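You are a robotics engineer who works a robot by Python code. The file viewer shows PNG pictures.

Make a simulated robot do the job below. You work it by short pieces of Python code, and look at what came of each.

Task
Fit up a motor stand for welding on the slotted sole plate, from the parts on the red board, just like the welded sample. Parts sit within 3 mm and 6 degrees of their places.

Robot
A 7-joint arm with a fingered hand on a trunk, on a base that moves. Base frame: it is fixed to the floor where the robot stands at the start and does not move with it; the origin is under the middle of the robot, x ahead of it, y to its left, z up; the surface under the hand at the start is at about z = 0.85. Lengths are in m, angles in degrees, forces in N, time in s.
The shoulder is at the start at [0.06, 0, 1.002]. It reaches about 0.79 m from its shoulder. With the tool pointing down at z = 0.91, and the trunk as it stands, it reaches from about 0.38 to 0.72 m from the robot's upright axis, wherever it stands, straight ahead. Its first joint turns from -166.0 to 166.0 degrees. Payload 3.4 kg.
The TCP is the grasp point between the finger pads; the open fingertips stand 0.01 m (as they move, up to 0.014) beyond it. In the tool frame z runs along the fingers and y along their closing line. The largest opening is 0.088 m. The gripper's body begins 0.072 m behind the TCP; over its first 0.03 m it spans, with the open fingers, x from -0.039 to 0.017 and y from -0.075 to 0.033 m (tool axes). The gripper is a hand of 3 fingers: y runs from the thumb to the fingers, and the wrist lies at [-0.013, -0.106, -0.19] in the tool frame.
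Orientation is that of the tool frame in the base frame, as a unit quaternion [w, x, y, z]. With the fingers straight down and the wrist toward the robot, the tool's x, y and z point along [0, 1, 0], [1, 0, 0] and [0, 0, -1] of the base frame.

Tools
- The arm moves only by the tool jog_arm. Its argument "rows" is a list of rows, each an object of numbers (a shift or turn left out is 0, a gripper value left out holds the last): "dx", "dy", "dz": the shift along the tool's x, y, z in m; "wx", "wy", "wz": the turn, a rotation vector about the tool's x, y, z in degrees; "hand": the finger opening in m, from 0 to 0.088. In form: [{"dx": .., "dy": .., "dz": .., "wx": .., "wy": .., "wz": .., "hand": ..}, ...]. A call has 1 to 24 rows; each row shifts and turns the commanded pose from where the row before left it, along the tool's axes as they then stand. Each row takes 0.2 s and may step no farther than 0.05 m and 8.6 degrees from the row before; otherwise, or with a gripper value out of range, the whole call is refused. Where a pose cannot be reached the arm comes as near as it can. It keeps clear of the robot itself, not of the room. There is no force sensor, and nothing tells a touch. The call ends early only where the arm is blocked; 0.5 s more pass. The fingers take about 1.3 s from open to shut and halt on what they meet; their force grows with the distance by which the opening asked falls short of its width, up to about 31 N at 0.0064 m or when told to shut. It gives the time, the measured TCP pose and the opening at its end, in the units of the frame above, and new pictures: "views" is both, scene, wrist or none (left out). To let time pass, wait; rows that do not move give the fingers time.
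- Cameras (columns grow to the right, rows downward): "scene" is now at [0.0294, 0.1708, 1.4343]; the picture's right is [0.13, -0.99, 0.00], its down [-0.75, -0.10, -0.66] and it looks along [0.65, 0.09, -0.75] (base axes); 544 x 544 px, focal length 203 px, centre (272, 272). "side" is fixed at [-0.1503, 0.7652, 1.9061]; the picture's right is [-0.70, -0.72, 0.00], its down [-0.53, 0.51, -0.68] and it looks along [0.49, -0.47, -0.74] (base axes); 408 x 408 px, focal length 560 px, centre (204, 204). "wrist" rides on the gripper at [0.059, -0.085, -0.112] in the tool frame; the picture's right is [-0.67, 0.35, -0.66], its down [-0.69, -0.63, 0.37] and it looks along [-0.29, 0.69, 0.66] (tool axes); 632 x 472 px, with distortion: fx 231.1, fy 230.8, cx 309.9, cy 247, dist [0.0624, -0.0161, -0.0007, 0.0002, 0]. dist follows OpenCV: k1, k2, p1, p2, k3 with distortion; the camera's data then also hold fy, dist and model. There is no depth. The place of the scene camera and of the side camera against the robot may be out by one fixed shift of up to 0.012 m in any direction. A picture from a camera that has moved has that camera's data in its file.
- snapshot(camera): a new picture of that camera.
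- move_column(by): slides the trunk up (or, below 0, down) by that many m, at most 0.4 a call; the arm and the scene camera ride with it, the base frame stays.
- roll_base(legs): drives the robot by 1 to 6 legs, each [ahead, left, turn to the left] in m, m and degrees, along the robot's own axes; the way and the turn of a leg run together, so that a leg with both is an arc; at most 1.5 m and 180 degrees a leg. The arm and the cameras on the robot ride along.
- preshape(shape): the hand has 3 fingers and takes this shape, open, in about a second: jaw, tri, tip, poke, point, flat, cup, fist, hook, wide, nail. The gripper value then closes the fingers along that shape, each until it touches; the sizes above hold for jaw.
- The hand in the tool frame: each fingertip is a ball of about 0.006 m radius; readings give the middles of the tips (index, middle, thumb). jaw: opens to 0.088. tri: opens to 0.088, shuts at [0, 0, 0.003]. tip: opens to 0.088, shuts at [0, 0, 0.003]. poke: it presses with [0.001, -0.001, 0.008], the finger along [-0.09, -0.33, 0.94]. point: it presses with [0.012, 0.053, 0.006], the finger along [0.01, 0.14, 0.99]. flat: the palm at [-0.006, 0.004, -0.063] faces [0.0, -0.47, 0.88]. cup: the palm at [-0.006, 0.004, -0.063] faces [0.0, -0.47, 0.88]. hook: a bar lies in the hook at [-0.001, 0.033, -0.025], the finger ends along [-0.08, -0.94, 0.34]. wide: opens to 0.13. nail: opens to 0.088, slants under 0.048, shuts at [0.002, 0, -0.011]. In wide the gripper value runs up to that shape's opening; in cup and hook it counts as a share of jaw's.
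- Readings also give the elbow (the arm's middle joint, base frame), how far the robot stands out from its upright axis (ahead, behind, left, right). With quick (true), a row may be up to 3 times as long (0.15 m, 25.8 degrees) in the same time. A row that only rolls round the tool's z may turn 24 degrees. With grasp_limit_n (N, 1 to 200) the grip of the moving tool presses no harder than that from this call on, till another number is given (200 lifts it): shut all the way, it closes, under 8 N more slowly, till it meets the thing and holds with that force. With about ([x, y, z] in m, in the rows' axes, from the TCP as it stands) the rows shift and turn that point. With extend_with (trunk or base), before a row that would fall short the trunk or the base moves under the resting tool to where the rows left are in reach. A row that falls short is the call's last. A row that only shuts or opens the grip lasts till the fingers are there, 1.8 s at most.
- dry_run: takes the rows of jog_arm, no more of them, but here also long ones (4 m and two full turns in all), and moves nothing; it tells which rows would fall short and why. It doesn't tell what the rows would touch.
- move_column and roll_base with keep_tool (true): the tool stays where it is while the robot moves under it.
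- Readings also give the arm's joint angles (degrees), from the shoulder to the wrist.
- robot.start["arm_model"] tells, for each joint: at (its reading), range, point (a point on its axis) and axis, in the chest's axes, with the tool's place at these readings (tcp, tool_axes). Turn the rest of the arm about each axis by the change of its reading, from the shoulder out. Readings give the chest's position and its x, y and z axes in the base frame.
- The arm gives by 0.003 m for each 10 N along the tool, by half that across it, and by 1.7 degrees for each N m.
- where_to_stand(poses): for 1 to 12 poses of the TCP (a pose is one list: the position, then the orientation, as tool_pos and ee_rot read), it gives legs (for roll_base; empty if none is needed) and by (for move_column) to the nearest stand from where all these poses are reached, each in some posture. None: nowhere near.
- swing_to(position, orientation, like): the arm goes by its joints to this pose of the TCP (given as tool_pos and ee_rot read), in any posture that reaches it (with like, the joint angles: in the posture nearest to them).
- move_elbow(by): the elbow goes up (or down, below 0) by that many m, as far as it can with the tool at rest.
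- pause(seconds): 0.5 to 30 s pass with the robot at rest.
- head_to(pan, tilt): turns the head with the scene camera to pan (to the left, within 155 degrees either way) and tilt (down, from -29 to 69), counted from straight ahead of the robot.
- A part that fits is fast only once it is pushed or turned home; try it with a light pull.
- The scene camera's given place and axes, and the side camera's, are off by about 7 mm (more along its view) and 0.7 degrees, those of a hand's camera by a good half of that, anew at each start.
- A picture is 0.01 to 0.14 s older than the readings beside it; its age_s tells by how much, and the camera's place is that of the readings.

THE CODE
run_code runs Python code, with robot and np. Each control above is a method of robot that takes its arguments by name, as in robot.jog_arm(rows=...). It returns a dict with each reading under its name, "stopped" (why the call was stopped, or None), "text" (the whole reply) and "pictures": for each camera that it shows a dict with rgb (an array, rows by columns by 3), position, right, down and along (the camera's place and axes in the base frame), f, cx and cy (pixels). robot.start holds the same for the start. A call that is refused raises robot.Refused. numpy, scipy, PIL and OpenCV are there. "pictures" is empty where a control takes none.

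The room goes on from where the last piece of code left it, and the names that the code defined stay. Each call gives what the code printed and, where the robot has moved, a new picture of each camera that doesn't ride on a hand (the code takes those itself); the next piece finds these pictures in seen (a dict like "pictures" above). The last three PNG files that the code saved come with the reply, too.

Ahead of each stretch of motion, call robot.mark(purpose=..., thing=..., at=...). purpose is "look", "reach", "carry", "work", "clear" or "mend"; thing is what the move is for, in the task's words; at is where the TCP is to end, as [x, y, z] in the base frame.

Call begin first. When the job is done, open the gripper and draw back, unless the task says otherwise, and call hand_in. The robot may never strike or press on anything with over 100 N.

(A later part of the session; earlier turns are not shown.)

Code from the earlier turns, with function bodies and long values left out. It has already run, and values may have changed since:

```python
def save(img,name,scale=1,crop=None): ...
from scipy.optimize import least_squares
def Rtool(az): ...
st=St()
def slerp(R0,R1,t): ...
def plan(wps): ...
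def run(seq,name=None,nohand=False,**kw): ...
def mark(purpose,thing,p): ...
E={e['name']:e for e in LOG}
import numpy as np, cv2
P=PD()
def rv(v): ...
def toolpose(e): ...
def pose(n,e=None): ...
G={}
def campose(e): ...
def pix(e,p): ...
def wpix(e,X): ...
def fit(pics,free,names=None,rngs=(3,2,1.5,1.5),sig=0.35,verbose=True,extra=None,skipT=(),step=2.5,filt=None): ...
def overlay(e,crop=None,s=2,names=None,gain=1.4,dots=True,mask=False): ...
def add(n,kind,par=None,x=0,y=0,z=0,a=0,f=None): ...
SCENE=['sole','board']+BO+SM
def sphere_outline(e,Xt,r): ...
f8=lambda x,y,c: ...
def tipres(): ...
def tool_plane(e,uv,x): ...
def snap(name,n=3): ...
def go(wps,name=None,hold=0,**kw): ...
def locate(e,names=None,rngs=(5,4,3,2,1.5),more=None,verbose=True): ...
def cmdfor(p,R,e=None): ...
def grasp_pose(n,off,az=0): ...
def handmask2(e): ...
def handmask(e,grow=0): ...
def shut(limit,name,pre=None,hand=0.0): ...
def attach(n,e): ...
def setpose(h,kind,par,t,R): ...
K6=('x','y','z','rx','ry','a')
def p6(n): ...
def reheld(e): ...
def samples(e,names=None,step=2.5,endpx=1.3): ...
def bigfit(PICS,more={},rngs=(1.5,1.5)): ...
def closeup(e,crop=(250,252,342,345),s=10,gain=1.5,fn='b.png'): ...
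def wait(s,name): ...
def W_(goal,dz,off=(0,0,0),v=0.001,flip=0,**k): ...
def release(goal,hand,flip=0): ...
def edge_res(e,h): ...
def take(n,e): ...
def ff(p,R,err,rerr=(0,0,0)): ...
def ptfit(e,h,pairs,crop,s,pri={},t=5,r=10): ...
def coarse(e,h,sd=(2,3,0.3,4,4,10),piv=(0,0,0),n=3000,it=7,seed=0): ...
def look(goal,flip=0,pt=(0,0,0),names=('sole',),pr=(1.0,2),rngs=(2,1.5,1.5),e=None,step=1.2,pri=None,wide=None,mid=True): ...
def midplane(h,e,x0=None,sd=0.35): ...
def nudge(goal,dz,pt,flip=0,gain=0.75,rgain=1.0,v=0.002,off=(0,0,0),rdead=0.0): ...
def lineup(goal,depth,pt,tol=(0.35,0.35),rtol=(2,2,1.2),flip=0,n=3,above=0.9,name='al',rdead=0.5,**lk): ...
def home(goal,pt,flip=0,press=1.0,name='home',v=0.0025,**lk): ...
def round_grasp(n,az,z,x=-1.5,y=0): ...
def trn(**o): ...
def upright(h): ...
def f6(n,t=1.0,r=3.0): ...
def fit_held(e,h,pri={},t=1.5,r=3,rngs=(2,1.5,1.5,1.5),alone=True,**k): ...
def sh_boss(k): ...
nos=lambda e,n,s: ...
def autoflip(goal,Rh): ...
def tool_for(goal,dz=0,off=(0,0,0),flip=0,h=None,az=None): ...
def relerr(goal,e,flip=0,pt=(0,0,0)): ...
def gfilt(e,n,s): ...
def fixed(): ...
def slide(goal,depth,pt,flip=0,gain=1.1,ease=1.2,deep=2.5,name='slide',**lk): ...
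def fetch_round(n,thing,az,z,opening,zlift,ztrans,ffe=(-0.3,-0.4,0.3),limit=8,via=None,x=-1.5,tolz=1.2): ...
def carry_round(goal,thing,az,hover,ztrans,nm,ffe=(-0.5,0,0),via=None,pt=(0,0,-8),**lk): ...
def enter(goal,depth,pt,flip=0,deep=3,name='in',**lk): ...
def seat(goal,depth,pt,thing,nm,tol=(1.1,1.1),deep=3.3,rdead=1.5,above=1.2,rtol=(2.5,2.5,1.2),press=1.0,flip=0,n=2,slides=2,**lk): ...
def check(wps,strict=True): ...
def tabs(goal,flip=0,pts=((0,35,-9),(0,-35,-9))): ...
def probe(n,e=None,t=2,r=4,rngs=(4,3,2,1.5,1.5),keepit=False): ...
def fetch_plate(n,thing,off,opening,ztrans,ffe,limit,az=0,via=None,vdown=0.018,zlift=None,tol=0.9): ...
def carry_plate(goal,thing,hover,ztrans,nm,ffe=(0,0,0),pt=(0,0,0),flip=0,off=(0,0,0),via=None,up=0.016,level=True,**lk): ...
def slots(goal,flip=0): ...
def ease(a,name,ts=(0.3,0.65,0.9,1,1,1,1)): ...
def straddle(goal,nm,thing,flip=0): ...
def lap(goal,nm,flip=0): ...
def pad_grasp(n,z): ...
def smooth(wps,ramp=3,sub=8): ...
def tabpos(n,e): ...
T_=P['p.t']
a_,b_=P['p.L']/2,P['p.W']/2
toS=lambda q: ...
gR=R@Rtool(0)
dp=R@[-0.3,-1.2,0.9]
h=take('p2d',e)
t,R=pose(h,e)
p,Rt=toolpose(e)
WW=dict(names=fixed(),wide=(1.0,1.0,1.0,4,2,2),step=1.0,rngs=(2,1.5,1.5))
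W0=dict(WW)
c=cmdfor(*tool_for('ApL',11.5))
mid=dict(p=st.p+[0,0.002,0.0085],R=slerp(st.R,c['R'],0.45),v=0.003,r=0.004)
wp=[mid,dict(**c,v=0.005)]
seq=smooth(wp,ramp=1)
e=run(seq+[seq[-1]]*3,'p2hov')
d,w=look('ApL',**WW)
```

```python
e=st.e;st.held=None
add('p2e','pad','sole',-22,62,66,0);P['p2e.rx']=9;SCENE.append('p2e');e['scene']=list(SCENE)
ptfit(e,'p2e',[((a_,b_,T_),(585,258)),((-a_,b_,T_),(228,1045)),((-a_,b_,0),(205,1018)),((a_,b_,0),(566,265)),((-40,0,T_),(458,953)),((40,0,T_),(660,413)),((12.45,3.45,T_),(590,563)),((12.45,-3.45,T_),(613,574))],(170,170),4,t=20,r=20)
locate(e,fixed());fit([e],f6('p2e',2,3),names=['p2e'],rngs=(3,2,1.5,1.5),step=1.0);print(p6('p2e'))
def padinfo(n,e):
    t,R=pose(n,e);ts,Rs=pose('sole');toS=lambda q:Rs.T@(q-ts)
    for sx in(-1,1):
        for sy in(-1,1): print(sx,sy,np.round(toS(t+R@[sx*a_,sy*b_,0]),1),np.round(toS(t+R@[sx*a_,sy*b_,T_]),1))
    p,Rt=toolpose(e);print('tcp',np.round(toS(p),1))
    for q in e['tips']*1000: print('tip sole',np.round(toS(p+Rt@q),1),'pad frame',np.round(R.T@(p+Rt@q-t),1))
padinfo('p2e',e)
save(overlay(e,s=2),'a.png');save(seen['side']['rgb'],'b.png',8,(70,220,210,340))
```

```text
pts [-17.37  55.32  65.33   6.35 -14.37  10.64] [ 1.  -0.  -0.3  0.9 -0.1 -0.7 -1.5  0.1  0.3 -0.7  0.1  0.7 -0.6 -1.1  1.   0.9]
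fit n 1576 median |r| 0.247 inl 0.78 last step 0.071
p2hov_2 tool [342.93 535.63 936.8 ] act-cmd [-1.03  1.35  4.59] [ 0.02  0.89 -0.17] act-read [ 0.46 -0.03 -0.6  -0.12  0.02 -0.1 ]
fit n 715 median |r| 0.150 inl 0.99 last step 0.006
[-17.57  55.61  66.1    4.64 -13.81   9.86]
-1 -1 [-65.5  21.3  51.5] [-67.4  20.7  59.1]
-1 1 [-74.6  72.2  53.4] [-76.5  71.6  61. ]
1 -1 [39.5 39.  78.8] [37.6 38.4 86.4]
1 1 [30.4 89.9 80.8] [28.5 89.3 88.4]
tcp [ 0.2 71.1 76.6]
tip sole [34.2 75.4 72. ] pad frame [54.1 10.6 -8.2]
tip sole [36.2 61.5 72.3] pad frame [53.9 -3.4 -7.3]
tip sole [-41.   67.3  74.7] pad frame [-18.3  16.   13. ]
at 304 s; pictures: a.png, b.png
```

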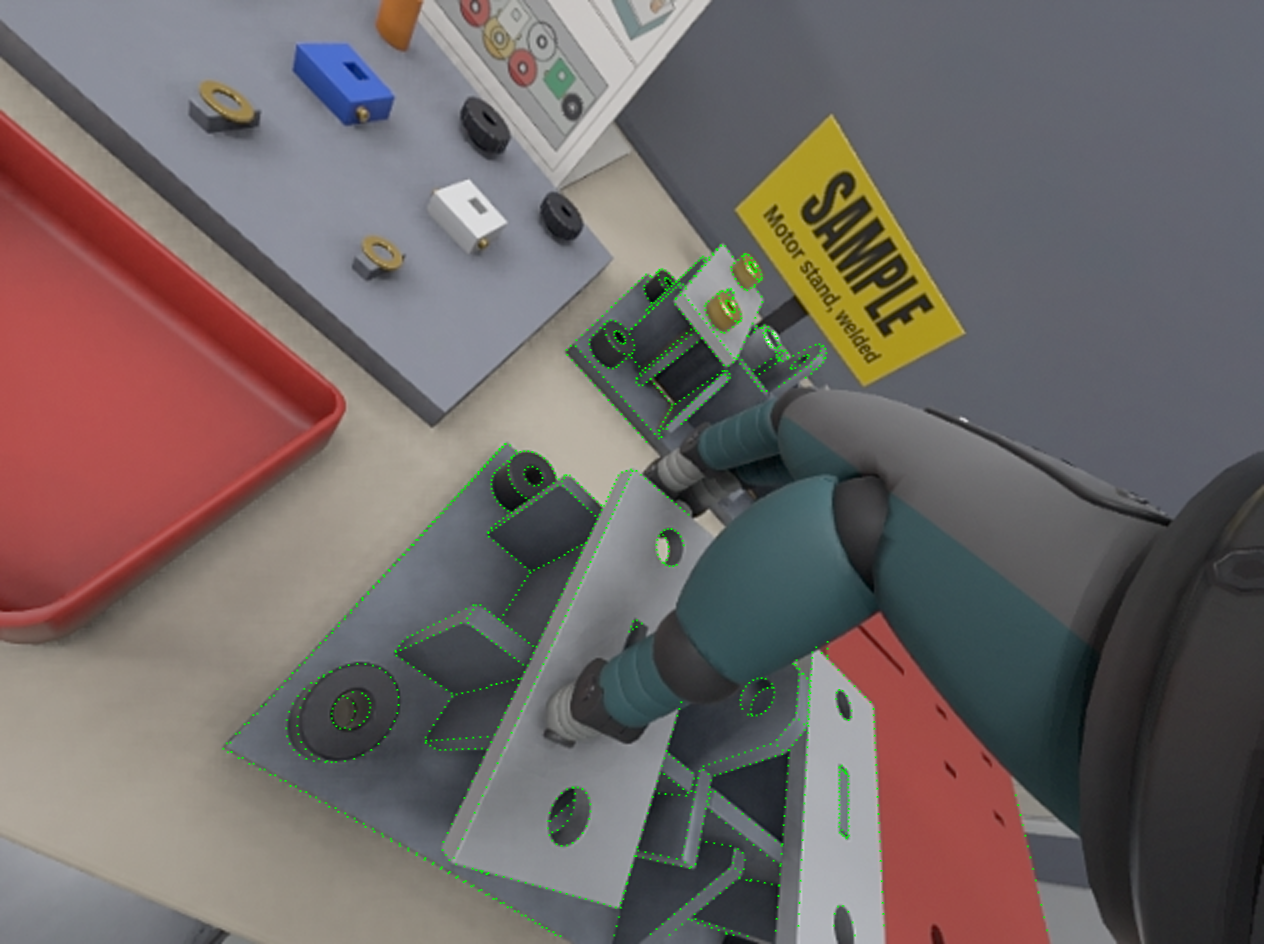

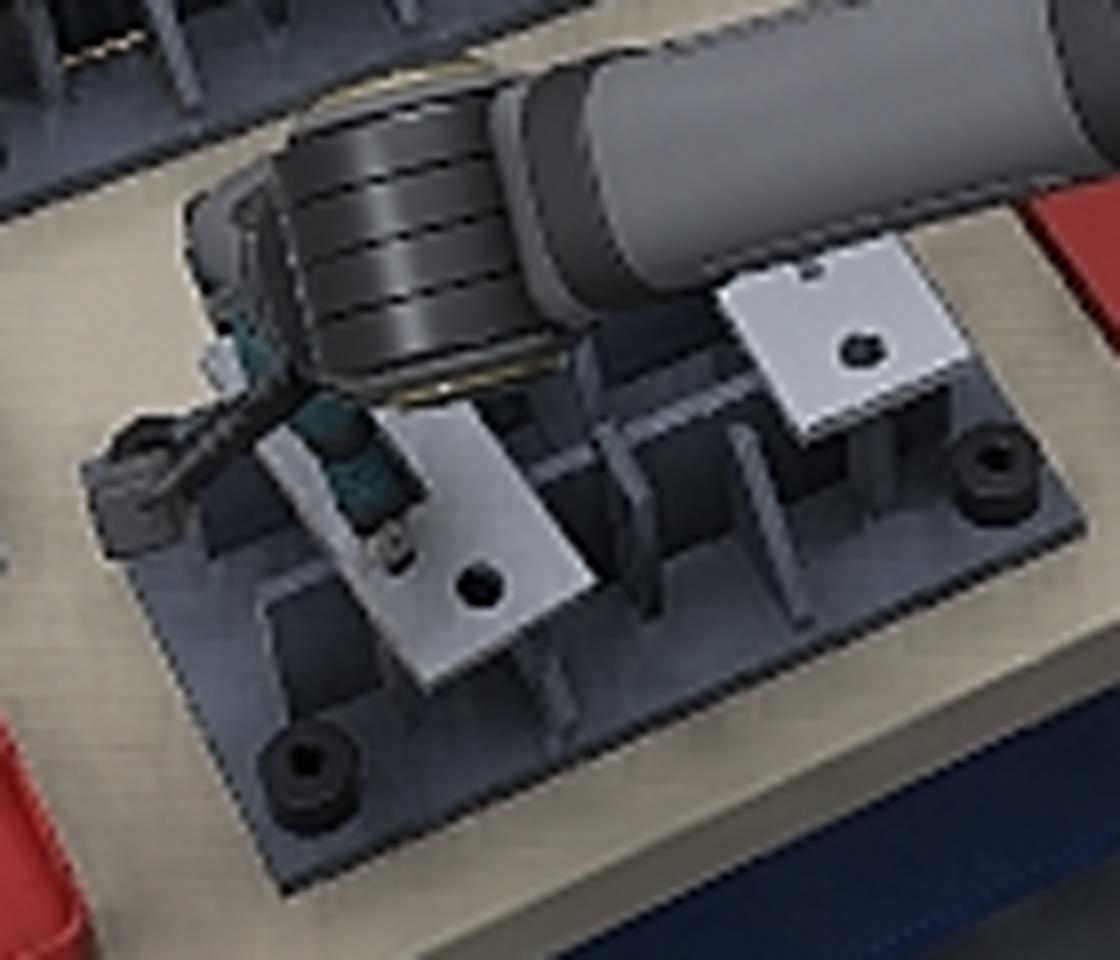

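```python
mark('mend','top pad',st.p+[0,0,0.006])
p0=st.p.copy()
seq=[(p0+[0,0,z/1000],st.R,hh) for z,hh in((2,0.068),(3.5,0.073),(4,0.080),(4.5,0.088),(5,0.100),(5.5,0.115),(6,0.13),(6,0.13),(6,0.13))]
e=run(seq,'p2free')
save(overlay(e,s=2),'a.png')
```

```text
t 308.6 meas [0.3453 0.5358 0.9399] meas-cmd mm [1.3 1.6 1.7] rot [ 0.07  0.22 -0.21] gap 0.1298 q [-73.6, 14.2, -16.2, 104.6, -37.9, 47.8, 82.6] chest z 1.0013 stopped None
at 309 s; pictures: scene, side, a.png
```

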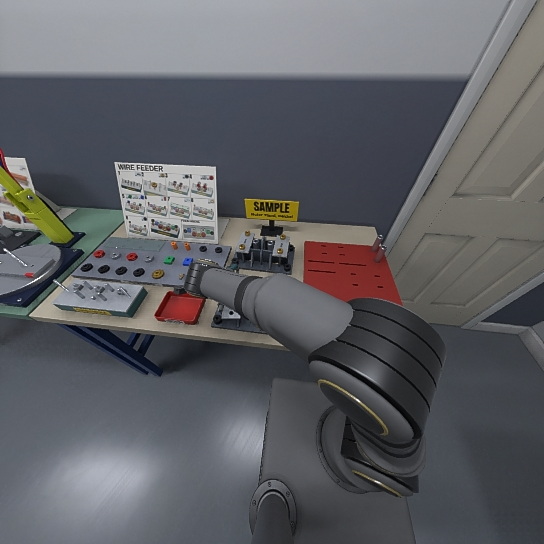

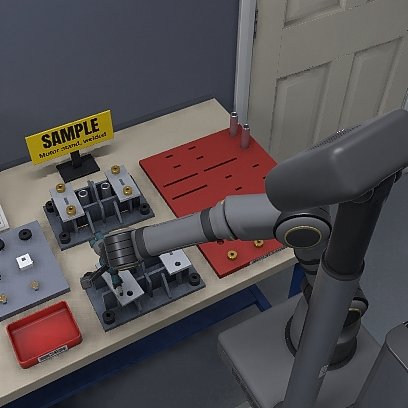

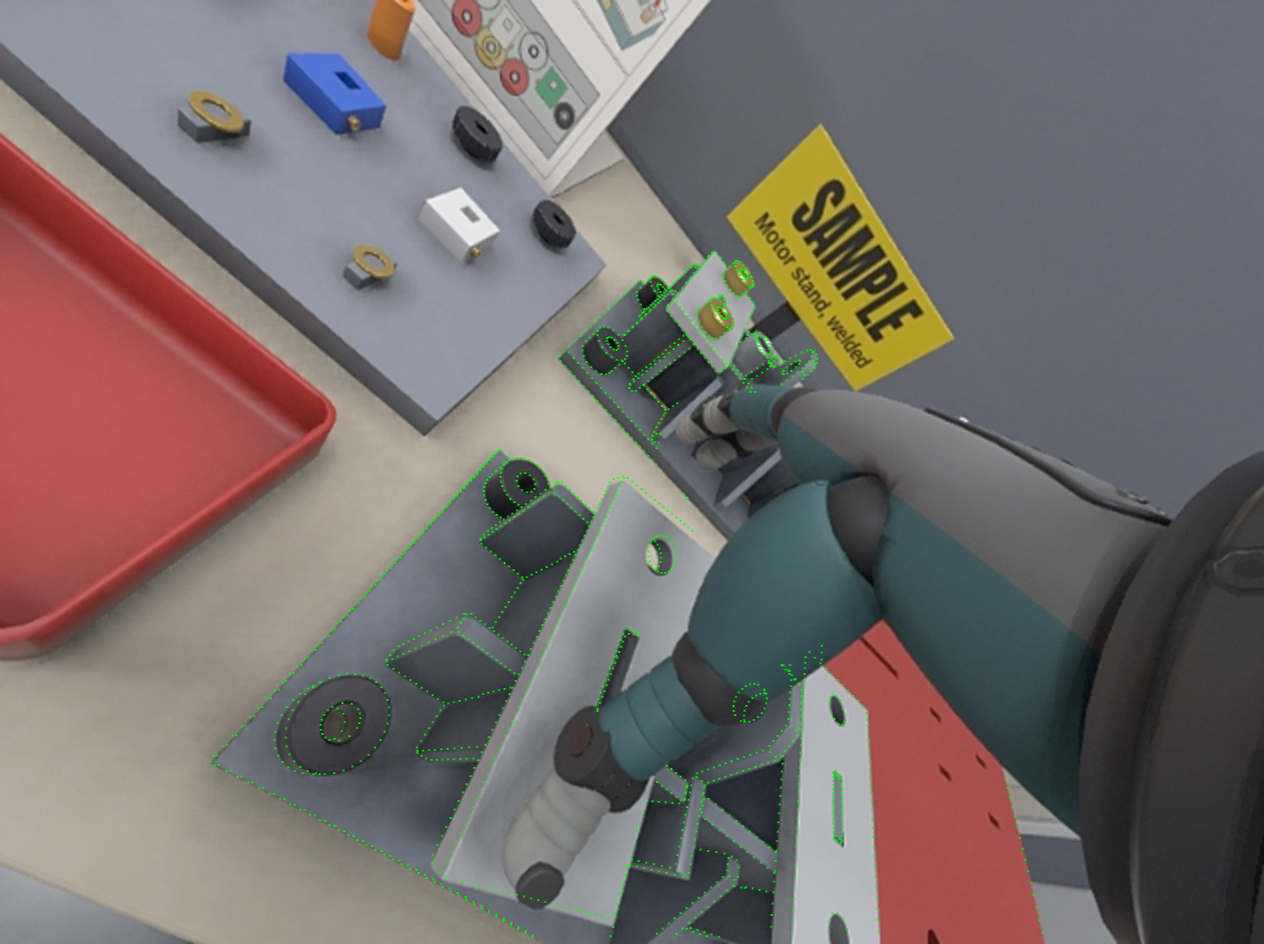

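```python
e=st.e;locate(e,fixed());fit([e],f6('p2e',2,3),names=['p2e'],rngs=(4,3,2,1.5,1.5),step=1.0);print(p6('p2e'))
padinfo('p2e',e)
t,R=pose('p2e');ts,Rs=pose('sole');Rl=Rs.T@R;tl=Rs.T@(t-ts)
for nm,q in dict(ribend=(-50,70,60.2),ribendR=(-50,67,60.2),ribendL=(-50,73,60.2),tabNR=(-11,67,68),tabNL=(-11,73,68),tabFR=(11,67,68),webNR=(-33,30,59.7),webNL=(-33,78,59.7),gusset=(-39,35,49.9),farweb=(27,45,59.7)).items(): print(nm,np.round(Rl.T@(np.array(q)-tl),1))
for n in ['ArL','AwN','AwF','Alug']: probe(n,e,1,2,(3,2,1.5,1.5))
save(overlay(e,crop=(170,200,450,472),s=4),'a.png');save(seen['side']['rgb'],'b.png',8,(70,220,210,340))
```

```text
fit n 1450 median |r| 0.241 inl 0.77 last step 0.045
p2free tool [345.69 535.92 939.35] act-cmd [1.73 1.65 1.13] [-0.01  0.12 -0.33] act-read [ 0.47  0.59 -0.   -0.05  0.01 -0.08]
fit n 683 median |r| 0.152 inl 0.92 last step 0.018
[-17.73  55.48  65.13   3.95 -11.71   8.97]
-1 -1 [-66.7  21.8  52.6] [-68.3  21.2  60.3]
-1 1 [-75.   72.8  54.5] [-76.5  72.3  62.2]
1 -1 [39.5 38.1 75.8] [37.9 37.6 83.5]
1 1 [31.2 89.2 77.7] [29.6 88.7 85.3]
tcp [ 2.9 71.4 79.1]
tip sole [73.  75.9 90.4] pad frame [96.1  6.6  4.9]
tip sole [72.9 61.9 90.2] pad frame [93.8 -7.2  5.7]
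tip sole [-67.6  72.5  92.5] pad frame [-39.9  25.7  35.7]
ribend [-30.1  19.3   0.7]
ribendR [-30.5  16.3   0.9]
ribendL [-29.6  22.3   0.5]
tabNR [ 8.8 10.4  0.6]
tabNL [ 9.7 16.3  0.2]
tabFR [30.1  6.9 -3.8]
webNR [-19.7 -22.9  -0.5]
webNL [-12.6  24.5  -3.7]
gusset [-26.8 -17.4  -9.2]
farweb [ 40.5 -17.7 -13.7]
fit n 110 median |r| 0.087 inl 0.95 last step 0.112
ArL [-0.19 -0.38 -0.17  0.34  0.37 -0.38] sd [0.17 0.2  0.63 0.53 0.34 0.12]
fit n 271 median |r| 0.084 inl 0.93 last step 0.242
AwN [ 0.15 -0.04 -0.35 -0.01  0.29  0.27] sd [0.33 0.31 0.13 0.2  0.29 0.08]
fit n 189 median |r| 0.066 inl 0.96 last step 0.033
AwF [ 0.34  0.12  0.74  0.02 -0.46  0.41] sd [0.42 0.13 0.62 0.12 0.18 0.17]
fit n 257 median |r| 0.111 inl 0.93 last step 0.028
Alug [-0.07 -0.04  0.86 -0.61 -0.22 -0.03] sd [0.17 0.3  0.24 0.25 0.19 0.22]
at 309 s; pictures: a.png, b.png
```

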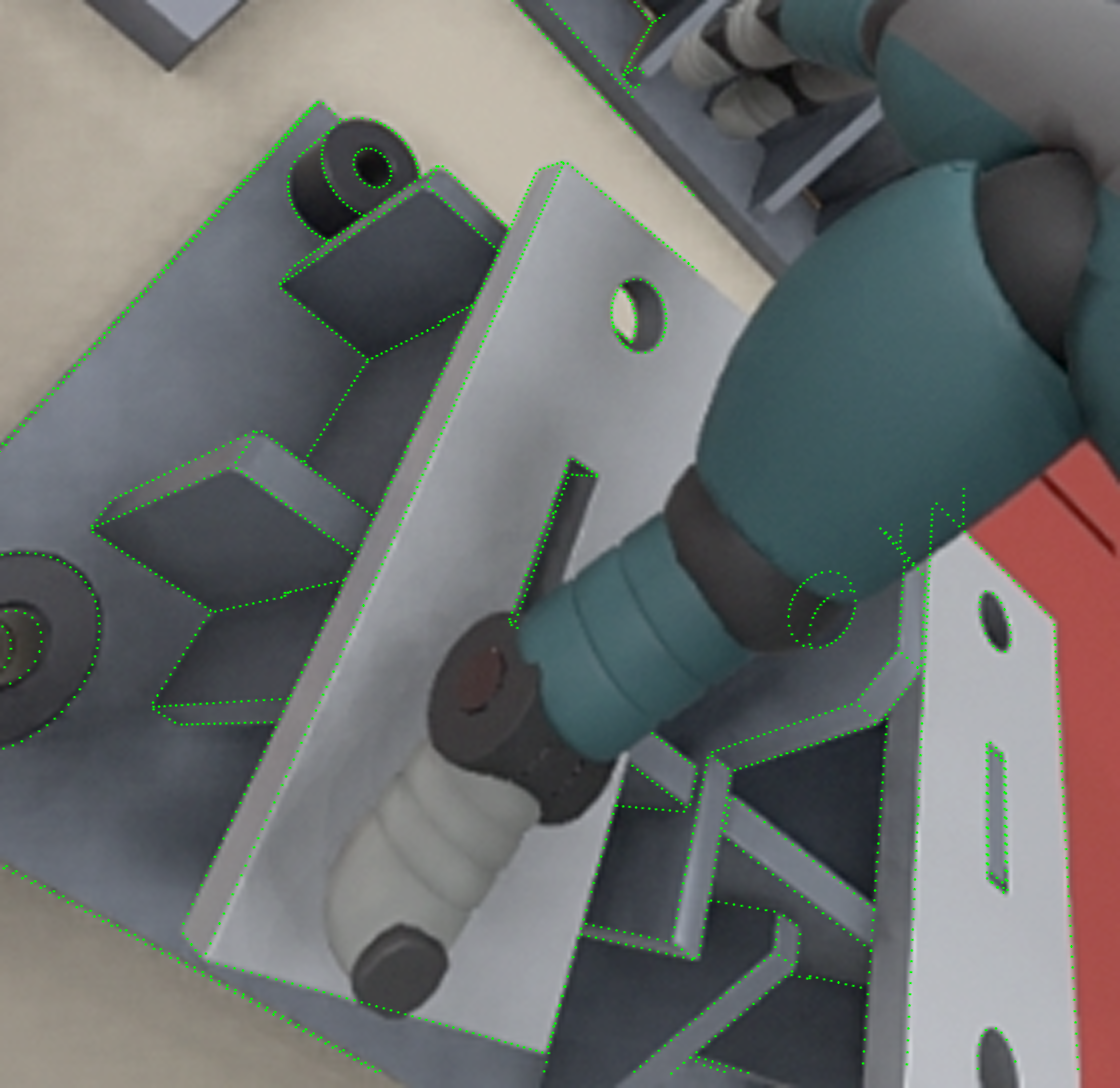

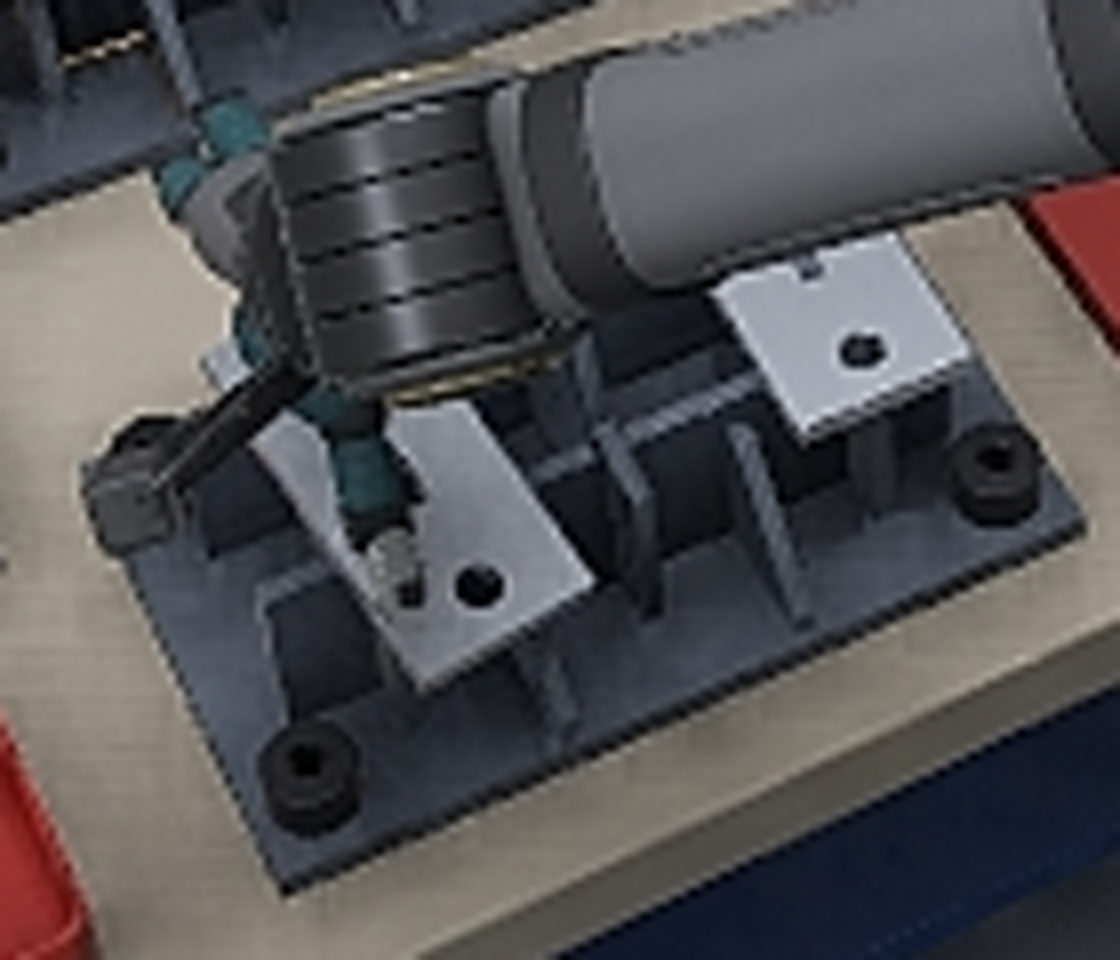

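```python
def ray_tool(e,uv):
    c,Rc=campose(e);p,Rt=toolpose(e)
    f=lambda x:pix(e,np.array([[x[0],x[1],1.0]]))[0]-uv
    x=least_squares(f,[0,0]).x;d=Rc.T@np.array([x[0],x[1],1.0]);d/=np.linalg.norm(d)
    return Rt.T@(c-p),Rt.T@d
def onplane(e,uv,x0=0):
    o,d=ray_tool(e,np.array(uv,float));s=(x0-o[0])/d[0];return o+s*d,s
for k in ['p1wait','p2pre','p2grip_2','p2free']:
    e_=E[k];T=e_['tips']*1000;p,Rt=toolpose(e_);print(k,np.round(T,1).tolist(),np.round(wpix(e_,p+T@Rt.T),1).tolist())
def gridpic(k,crop,s,x0=0):
    e_=E[k];im=overlay(e_,crop,s,dots=False,gain=1.7).copy();p,Rt=toolpose(e_)
    im=np.ascontiguousarray(im.astype(np.uint8))
    for y in range(-80,-9,10):
        for z in range(-70,11,10):
            u=wpix(e_,(p+Rt@np.array([x0,y,z]))[None])[0];q=((u-crop[:2]+0.5)*s).astype(int)
            cv2.circle(im,tuple(int(v) for v in q),2,(255,255,0),-1)
            if z%20==0 and y%20==0: cv2.putText(im,'%d,%d'%(y,z),(int(q[0])+3,int(q[1])-3),0,0.4,(255,0,0),1)
    return im
save(np.hstack([gridpic('p1wait',(240,220,460,460),4),gridpic('p2pre',(240,220,460,460),4)]),'a.png')
save(gridpic('p2grip_2',(220,220,460,472),4),'b.png')
```

```text
p1wait [[5.0, 29.0, 4.4], [-10.3, 30.2, 3.6], [0.2, -29.8, 2.4]] [[314.0, 255.2], [328.9, 267.4], [287.4, 330.0]]
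p2pre [[6.7, 37.5, 4.6], [-9.8, 39.1, 3.3], [0.3, -39.7, 2.9]] [[316.0, 246.4], [332.0, 258.9], [278.8, 347.1]]
p2grip_2 [[5.2, 57.2, -1.6], [-8.3, 56.7, -1.1], [0.7, -61.5, -4.0]] [[330.4, 229.2], [340.6, 241.4], [265.0, 393.4]]
p2free [[5.5, 70.0, -11.4], [-8.5, 70.0, -11.3], [0.2, -70.6, -13.2]] [[343.3, 214.6], [354.0, 226.9], [267.2, 421.7]]
at 309 s; pictures: a.png, b.png
```

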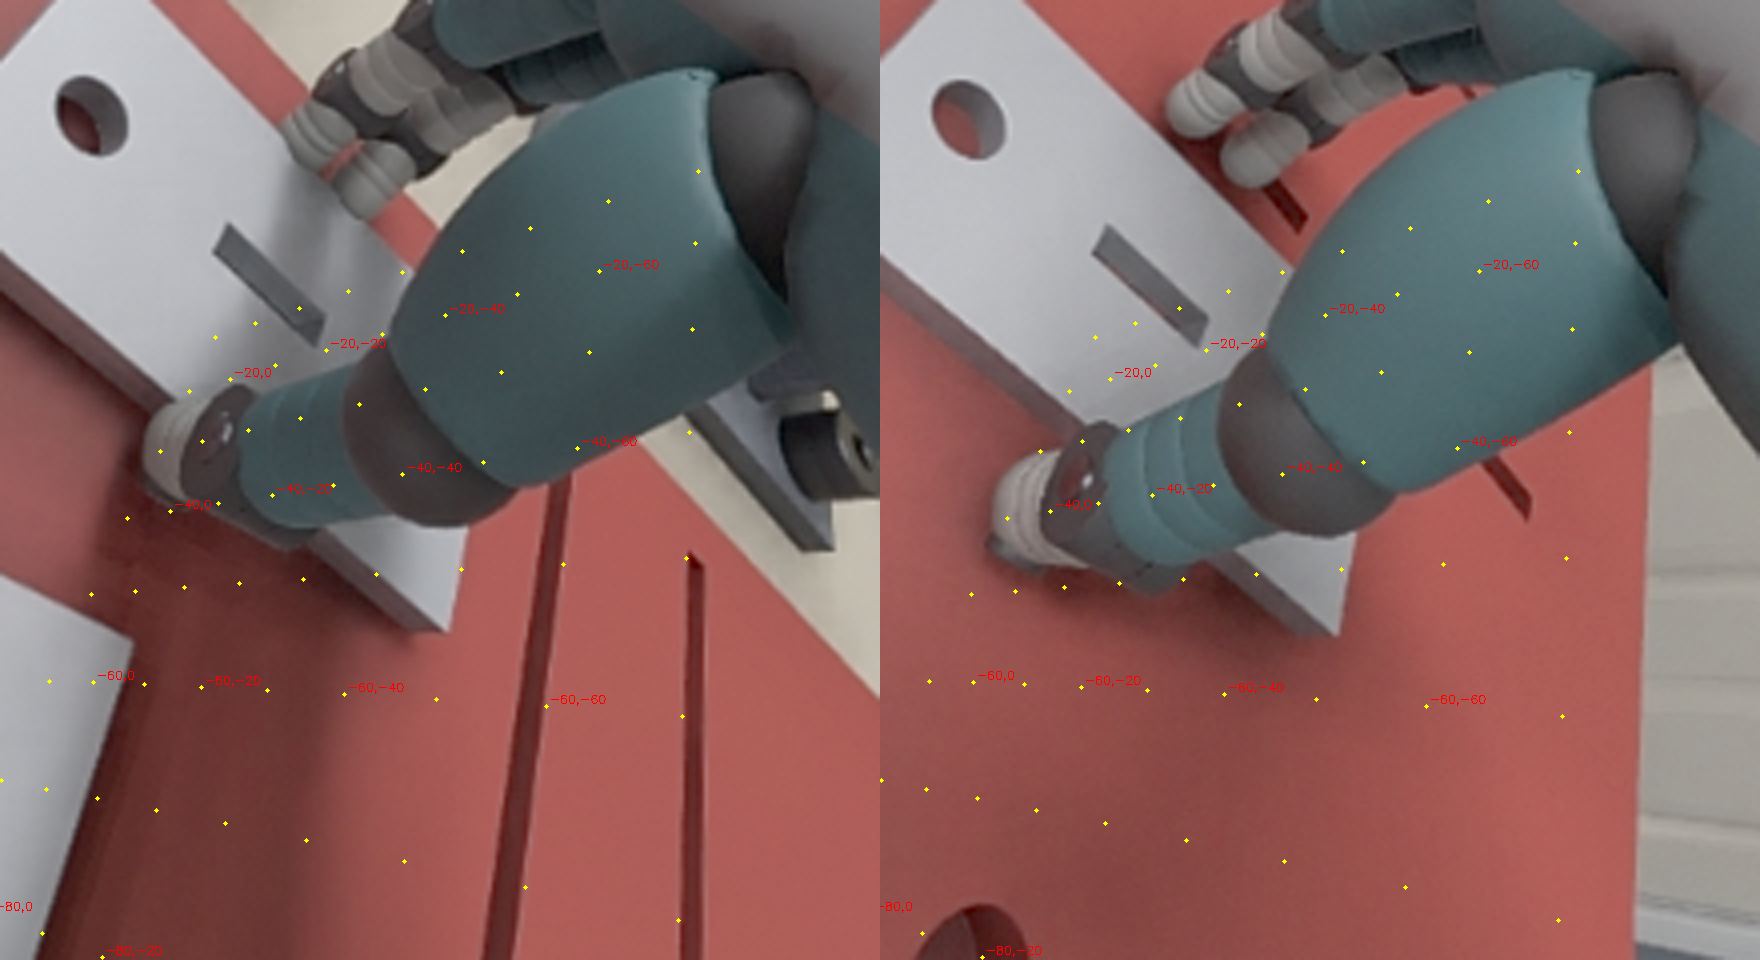

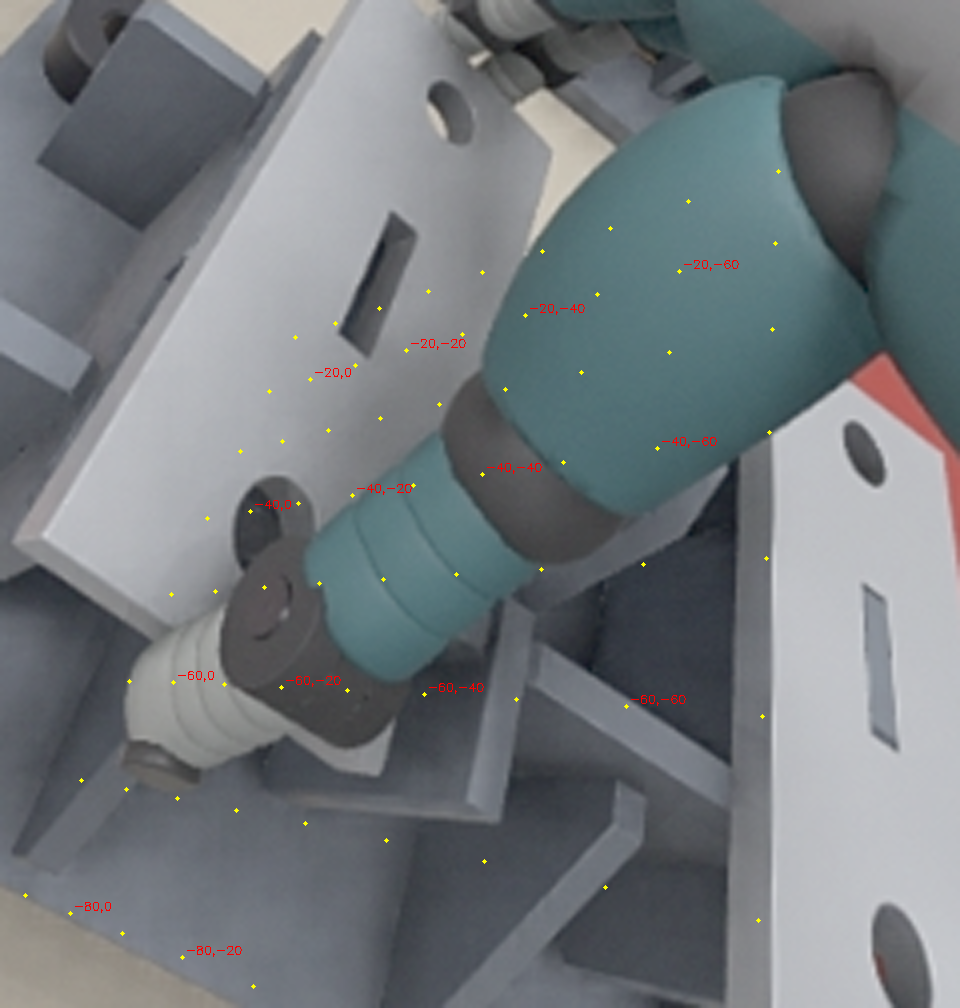

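```python
def padgrip(zp,xp=2.5,yp=0.8):
    t,R=pose('p2e');gR=R@Rtool(90)@rv([-0.9,0,0]);return t+R@[xp,yp,zp+3.0],gR
gp,gR=padgrip(1.5);hp,_=padgrip(12.5);ap,_=padgrip(38)
ts,Rs=pose('sole');print([np.round(Rs.T@(q-ts),1) for q in(gp,hp,ap)])
ffe=(-0.3,2.0,1.5);ca,ch=ff(ap,gR,ffe),ff(hp,gR,ffe)
wp=[dict(p=st.p+[-0.002,-0.001,0.022],v=0.012,r=0.01,hand=0.11,R=slerp(st.R,gR,0.08)),dict(**ca,v=0.02,hand=0.059,r=0.006),dict(**ch,v=0.008)]
check(wp+[dict(p=gp/1000),dict(p=gp/1000+[0,0,0.012]),dict(p=pose('ApL')[0]/1000+[0,0,0.018],az=89)])
seq=plan(wp)
for p,R,hh in seq:
    q=lambda v:np.round(Rs.T@(p*1000+R@np.array(v)-ts))
    zt=3-15*max(0,(hh-0.085)/0.045)**1.3
    print(q([0,0,0]),round(hh,3),'thumb',q([0,-hh*500-6,zt]),'bulge',q([0,-max(hh*500+14,hh*330+30),-20]),'fingers',q([-2,hh*500+6,zt]))
```

```text
[array([-16.4,  56.3,  70.1]), array([-18.6,  55.6,  80.8]), array([-23.8,  53.8, 105.7])]
19 rows: every row is in reach
[ 0. 69. 90.] 0.114 thumb [-62.  65.  95.] bulge [-71.  64. 109.] fingers [63. 71. 96.]
[-3. 67. 98.] 0.107 thumb [-62.  57. 100.] bulge [-70.  56. 117.] fingers [ 56.  75. 103.]
[ -4.  66. 100.] 0.101 thumb [-58.  49.  98.] bulge [-66.  47. 117.] fingers [ 50.  82. 103.]
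[ -6.  65. 101.] 0.093 thumb [-53.  42.  97.] bulge [-61.  39. 117.] fingers [ 43.  86. 102.]
[ -7.  64. 101.] 0.087 thumb [-48.  36.  95.] bulge [-58.  31. 117.] fingers [ 35.  90. 102.]
[ -9.  62. 102.] 0.081 thumb [-43.  31.  95.] bulge [-53.  25. 117.] fingers [ 27.  92. 102.]
[-11.  61. 102.] 0.073 thumb [-38.  28.  96.] bulge [-48.  19. 118.] fingers [ 18.  92. 102.]
[-13.  59. 102.] 0.067 thumb [-33.  26.  96.] bulge [-43.  15. 118.] fingers [  9.  92. 103.]
[-15.  58. 103.] 0.06 thumb [-29.  25.  97.] bulge [-38.  12. 118.] fingers [  1.  90. 103.]
[-17.  56. 103.] 0.059 thumb [-26.  22.  97.] bulge [-34.   8. 119.] fingers [ -6.  90. 103.]
[-19.  55. 103.] 0.059 thumb [-23.  20.  98.] bulge [-29.   5. 120.] fingers [-13.  90. 103.]
[-21.  54. 103.] 0.059 thumb [-20.  18.  98.] bulge [-24.   3. 120.] fingers [-19.  89. 103.]
[-22.  53. 103.] 0.059 thumb [-16.  18.  98.] bulge [-18.   2. 120.] fingers [-25.  88. 102.]
[-21.  52.  95.] 0.059 thumb [-15.  18.  90.] bulge [-17.   2. 112.] fingers [-25.  88.  94.]
[-20.  53.  87.] 0.059 thumb [-13.  18.  82.] bulge [-16.   3. 104.] fingers [-23.  89.  86.]
[-18.  54.  79.] 0.059 thumb [-12.  19.  75.] bulge [-14.   3.  96.] fingers [-21.  89.  79.]
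at 309 s; pictures: scene, side
```

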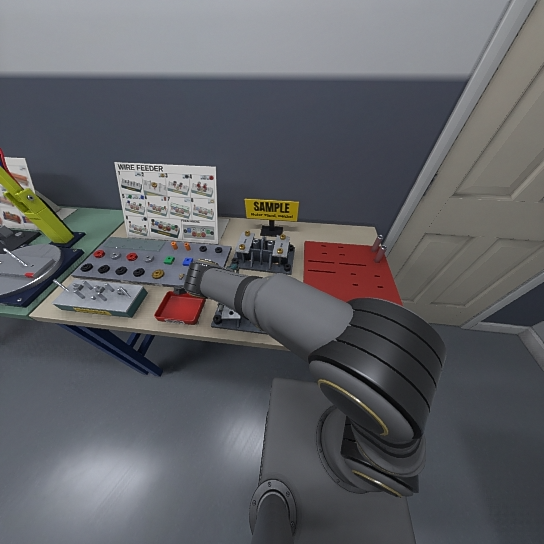

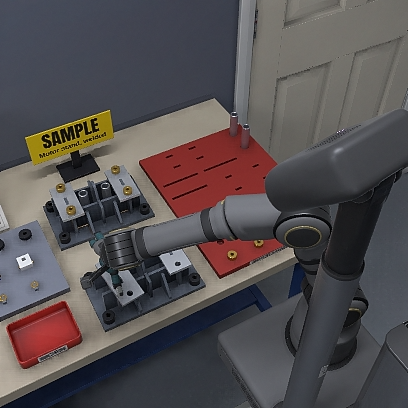

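```python
def padgrip(zp,xp=2.5,yp=1.0):
    t,R=pose('p2e');gR=R@Rtool(90);return t+R@[xp,yp,zp+3.0],gR
gp,gR=padgrip(1.5);hp,_=padgrip(15,yp=1.5);ap,_=padgrip(38,yp=4)
ffe=(-0.3,1.8,1.5);ca,ch=ff(ap,gR,ffe),ff(hp,gR,ffe)
wp=[dict(p=st.p+[-0.002,-0.001,0.022],v=0.012,r=0.01,hand=0.11,R=slerp(st.R,gR,0.08)),dict(**ca,v=0.02,hand=0.059,r=0.006),dict(**ch,v=0.008)]
mark('mend','top pad',gp/1000)
e=go(wp,'p2pre',hold=4)
locate(e,fixed());probe('p2e',e,2,3,(3,2,1.5,1.5),keepit=True);print(p6('p2e'));padinfo('p2e',e)
save(overlay(e,s=2),'a.png')
```

```text
t 312.7 meas [0.3229 0.5192 0.9436] meas-cmd mm [-0.7  0.   1.6] rot [-0.17  0.08 -0.33] gap 0.0604 q [-56.8, 5.7, -19.6, 115.3, 50.3, 40.1, -98.8] chest z 1.0013 stopped None
fit n 1059 median |r| 0.328 inl 0.66 last step 0.045
p2pre_2 tool [323.27 519.81 944.03] act-cmd [-0.32  0.66  2.  ] [-0.47  0.05 -0.24] act-read [-0.29  0.4   0.35 -0.3  -0.05 -0.02]
fit n 729 median |r| 0.106 inl 0.97 last step 0.008
p2e [-0.23  0.88 -0.02  1.08  0.17 -0.21] sd [0.02 0.06 0.06 0.08 0.07 0.04]
[-17.96  56.36  65.11   5.03 -11.53   8.76]
-1 -1 [-67.   23.   52.1] [-68.6  22.3  59.8]
-1 1 [-75.2  74.   55. ] [-76.8  73.3  62.7]
1 -1 [39.3 38.7 75.2] [37.7 38.  82.9]
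1 1 [31.1 89.7 78.1] [29.5 89.1 85.8]
tcp [-19.2  55.   83.8]
tip sole [-29.1  89.6  81.8] pad frame [-2.5 35.5 15.6]
tip sole [-15.   90.6  84.4] pad frame [11.8 34.4 15.2]
tip sole [-13.5  19.6  79.7] pad frame [  2.1 -36.1  16.5]
at 313 s; pictures: scene, side, a.png
```

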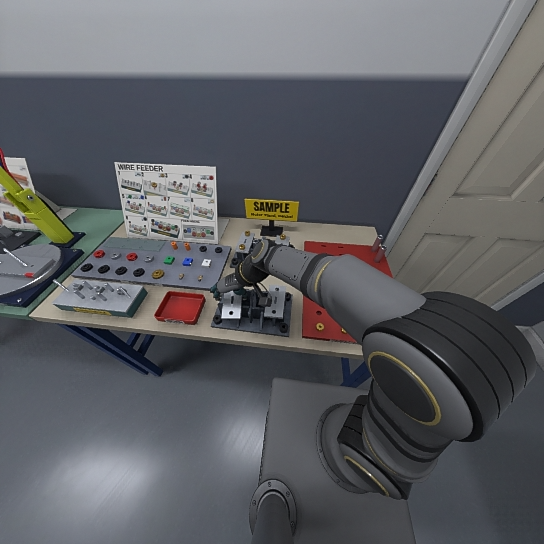

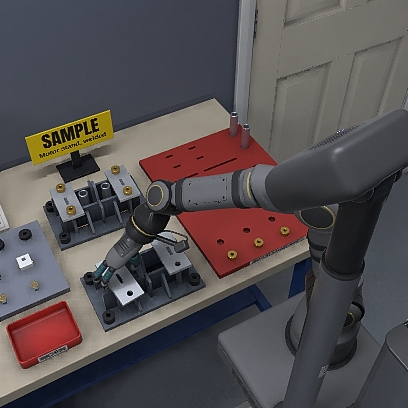

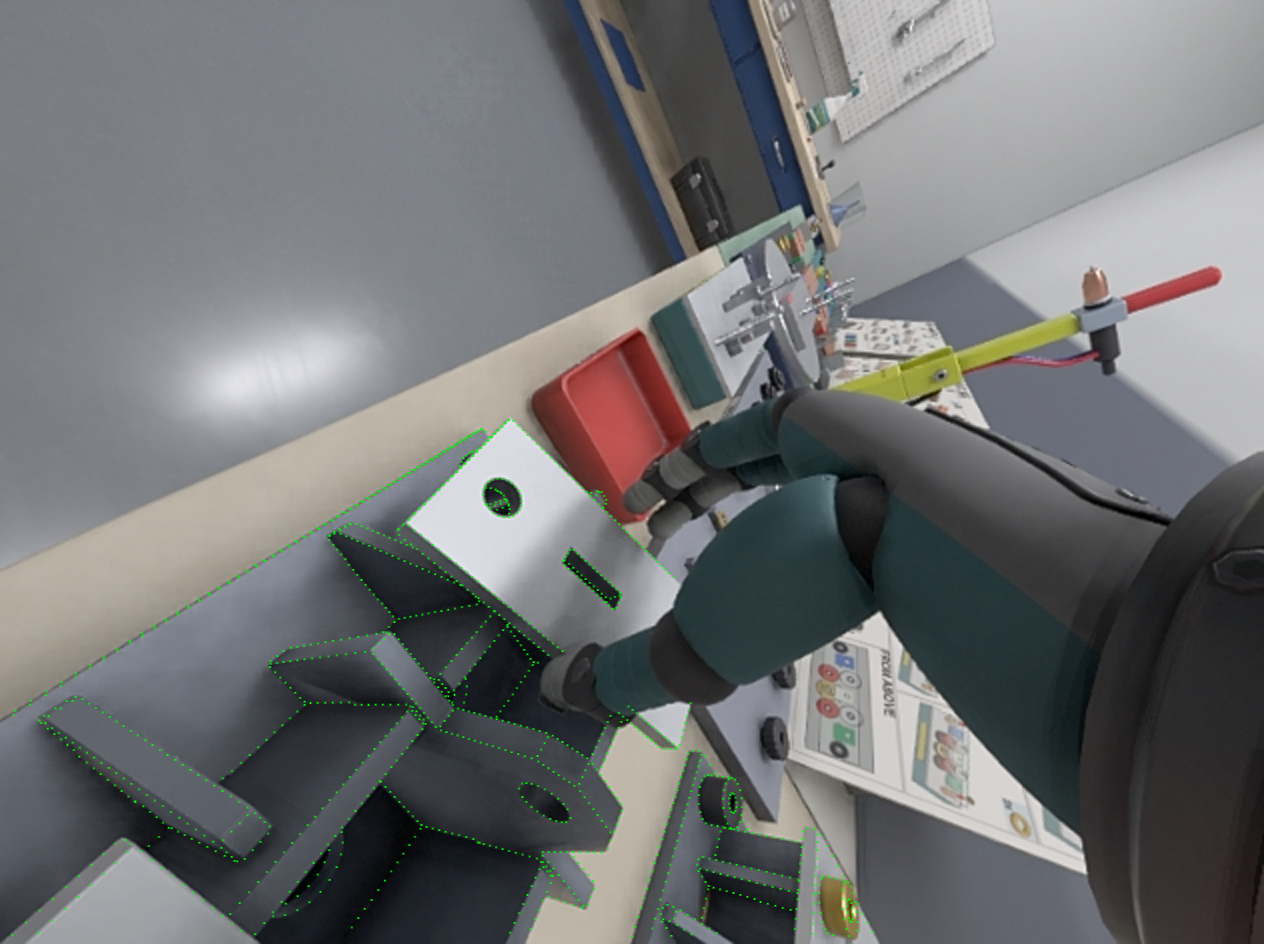

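```python
t,R=pose('p2e');dp=R@[0.3,1.2,-15.0]
p1_=st.p+dp/1000;p0=st.p.copy()
seq=[(p0+(p1_-p0)*s,st.R,0.059) for s in(0.3,0.6,0.85,1,1,1)]
e=run(seq,'p2low');locate(e,fixed());probe('p2e',e,2,3,(3,2,1.5,1.5),keepit=True);padinfo('p2e',e)
t,R=pose('p2e');p,Rt=toolpose(e);zz=[(R.T@(p+Rt@q-t))[2] for q in e['tips']*1000]
if max(zz)<3.8 and min(zz)>-2.5:
    e=run([(st.p,st.R,0.042)]*4,'p2grip',grasp_limit_n=10)
    locate(e,fixed());h=take('p2e',e);st.pri={};coarse(e,h,(1.5,1.5,1,2,2,2));fit_held(e,h,filt=gfilt);padinfo(h,e)
closeup(e,(180,190,400,400),4)
```

```text
t 314.0 meas [0.3278 0.5224 0.9287] meas-cmd mm [1.  0.8 1.2] rot [-0.17  0.08 -0.33] gap 0.0604 q [-55.9, 8.3, -19.1, 115.3, 53.7, 39.0, -102.5] chest z 1.0013 stopped None
fit n 1139 median |r| 0.365 inl 0.61 last step 0.027
p2low tool [327.21 522.38 929.05] act-cmd [0.48 0.74 1.53] [-0.58 -0.01 -0.24] act-read [-0.59  0.1   0.1  -0.39 -0.12 -0.01]
fit n 766 median |r| 0.101 inl 0.94 last step 0.005
p2e [-0.02  0.02 -0.08 -0.1  -0.01  0.03] sd [0.02 0.05 0.05 0.07 0.06 0.04]
-1 -1 [-67.   23.   52.1] [-68.6  22.3  59.7]
-1 1 [-75.2  74.   54.8] [-76.8  73.3  62.5]
1 -1 [39.3 38.8 75.2] [37.7 38.1 82.9]
1 1 [31.1 89.8 78. ] [29.5 89.1 85.7]
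tcp [-15.3  57.6  68.8]
tip sole [-25.2  92.2  66.8] pad frame [-1.5 36.6  0.1]
tip sole [-11.1  93.3  69.3] pad frame [12.9 35.5 -0.3]
tip sole [-9.6 22.2 64.8] pad frame [  3.2 -35.    1. ]
t 315.6 meas [0.3269 0.5213 0.9283] meas-cmd mm [ 0.2 -0.4  0.8] rot [-0.17  0.08 -0.33] gap 0.0461 q [-55.9, 8.3, -19.1, 115.4, 53.7, 39.0, -102.5] chest z 1.0013 stopped None
fit n 1146 median |r| 0.346 inl 0.64 last step 0.033
p2grip_3 tool [327.48 522.5  928.35] act-cmd [0.75 0.86 0.83] [-0.61 -0.01 -0.24] act-read [ 0.21  0.76  0.21 -0.38 -0.11  0.09]
in hand [ -0.94   3.68  -2.35  -0.07  -1.63 -90.18]
coarse [ -0.52   4.48  -2.21   0.    -1.99 -90.85] score 0.79
fit n 640 median |r| 0.110 inl 0.93 last step 0.009
p2e@p2grip_3 [ -0.28   4.37  -2.37   0.43  -2.14 -90.11] [0.05 0.02 0.06 0.08 0.08 0.05]
-1 -1 [-67.8  23.4  52.2] [-69.3  22.7  59.9]
-1 1 [-76.1  74.4  55.4] [-77.6  73.7  63.1]
1 -1 [38.7 39.4 74.4] [37.2 38.7 82.1]
1 1 [30.3 90.4 77.6] [28.8 89.7 85.3]
tcp [-15.   57.7  68.1]
tip sole [-23.9  85.4  65.3] pad frame [-0.8 29.  -1.2]
tip sole [-10.2  87.2  66.9] pad frame [13.  28.5 -2.5]
tip sole [-10.2  27.6  64.8] pad frame [  4.  -30.3   1. ]
at 316 s; pictures: scene, side, b.png
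```

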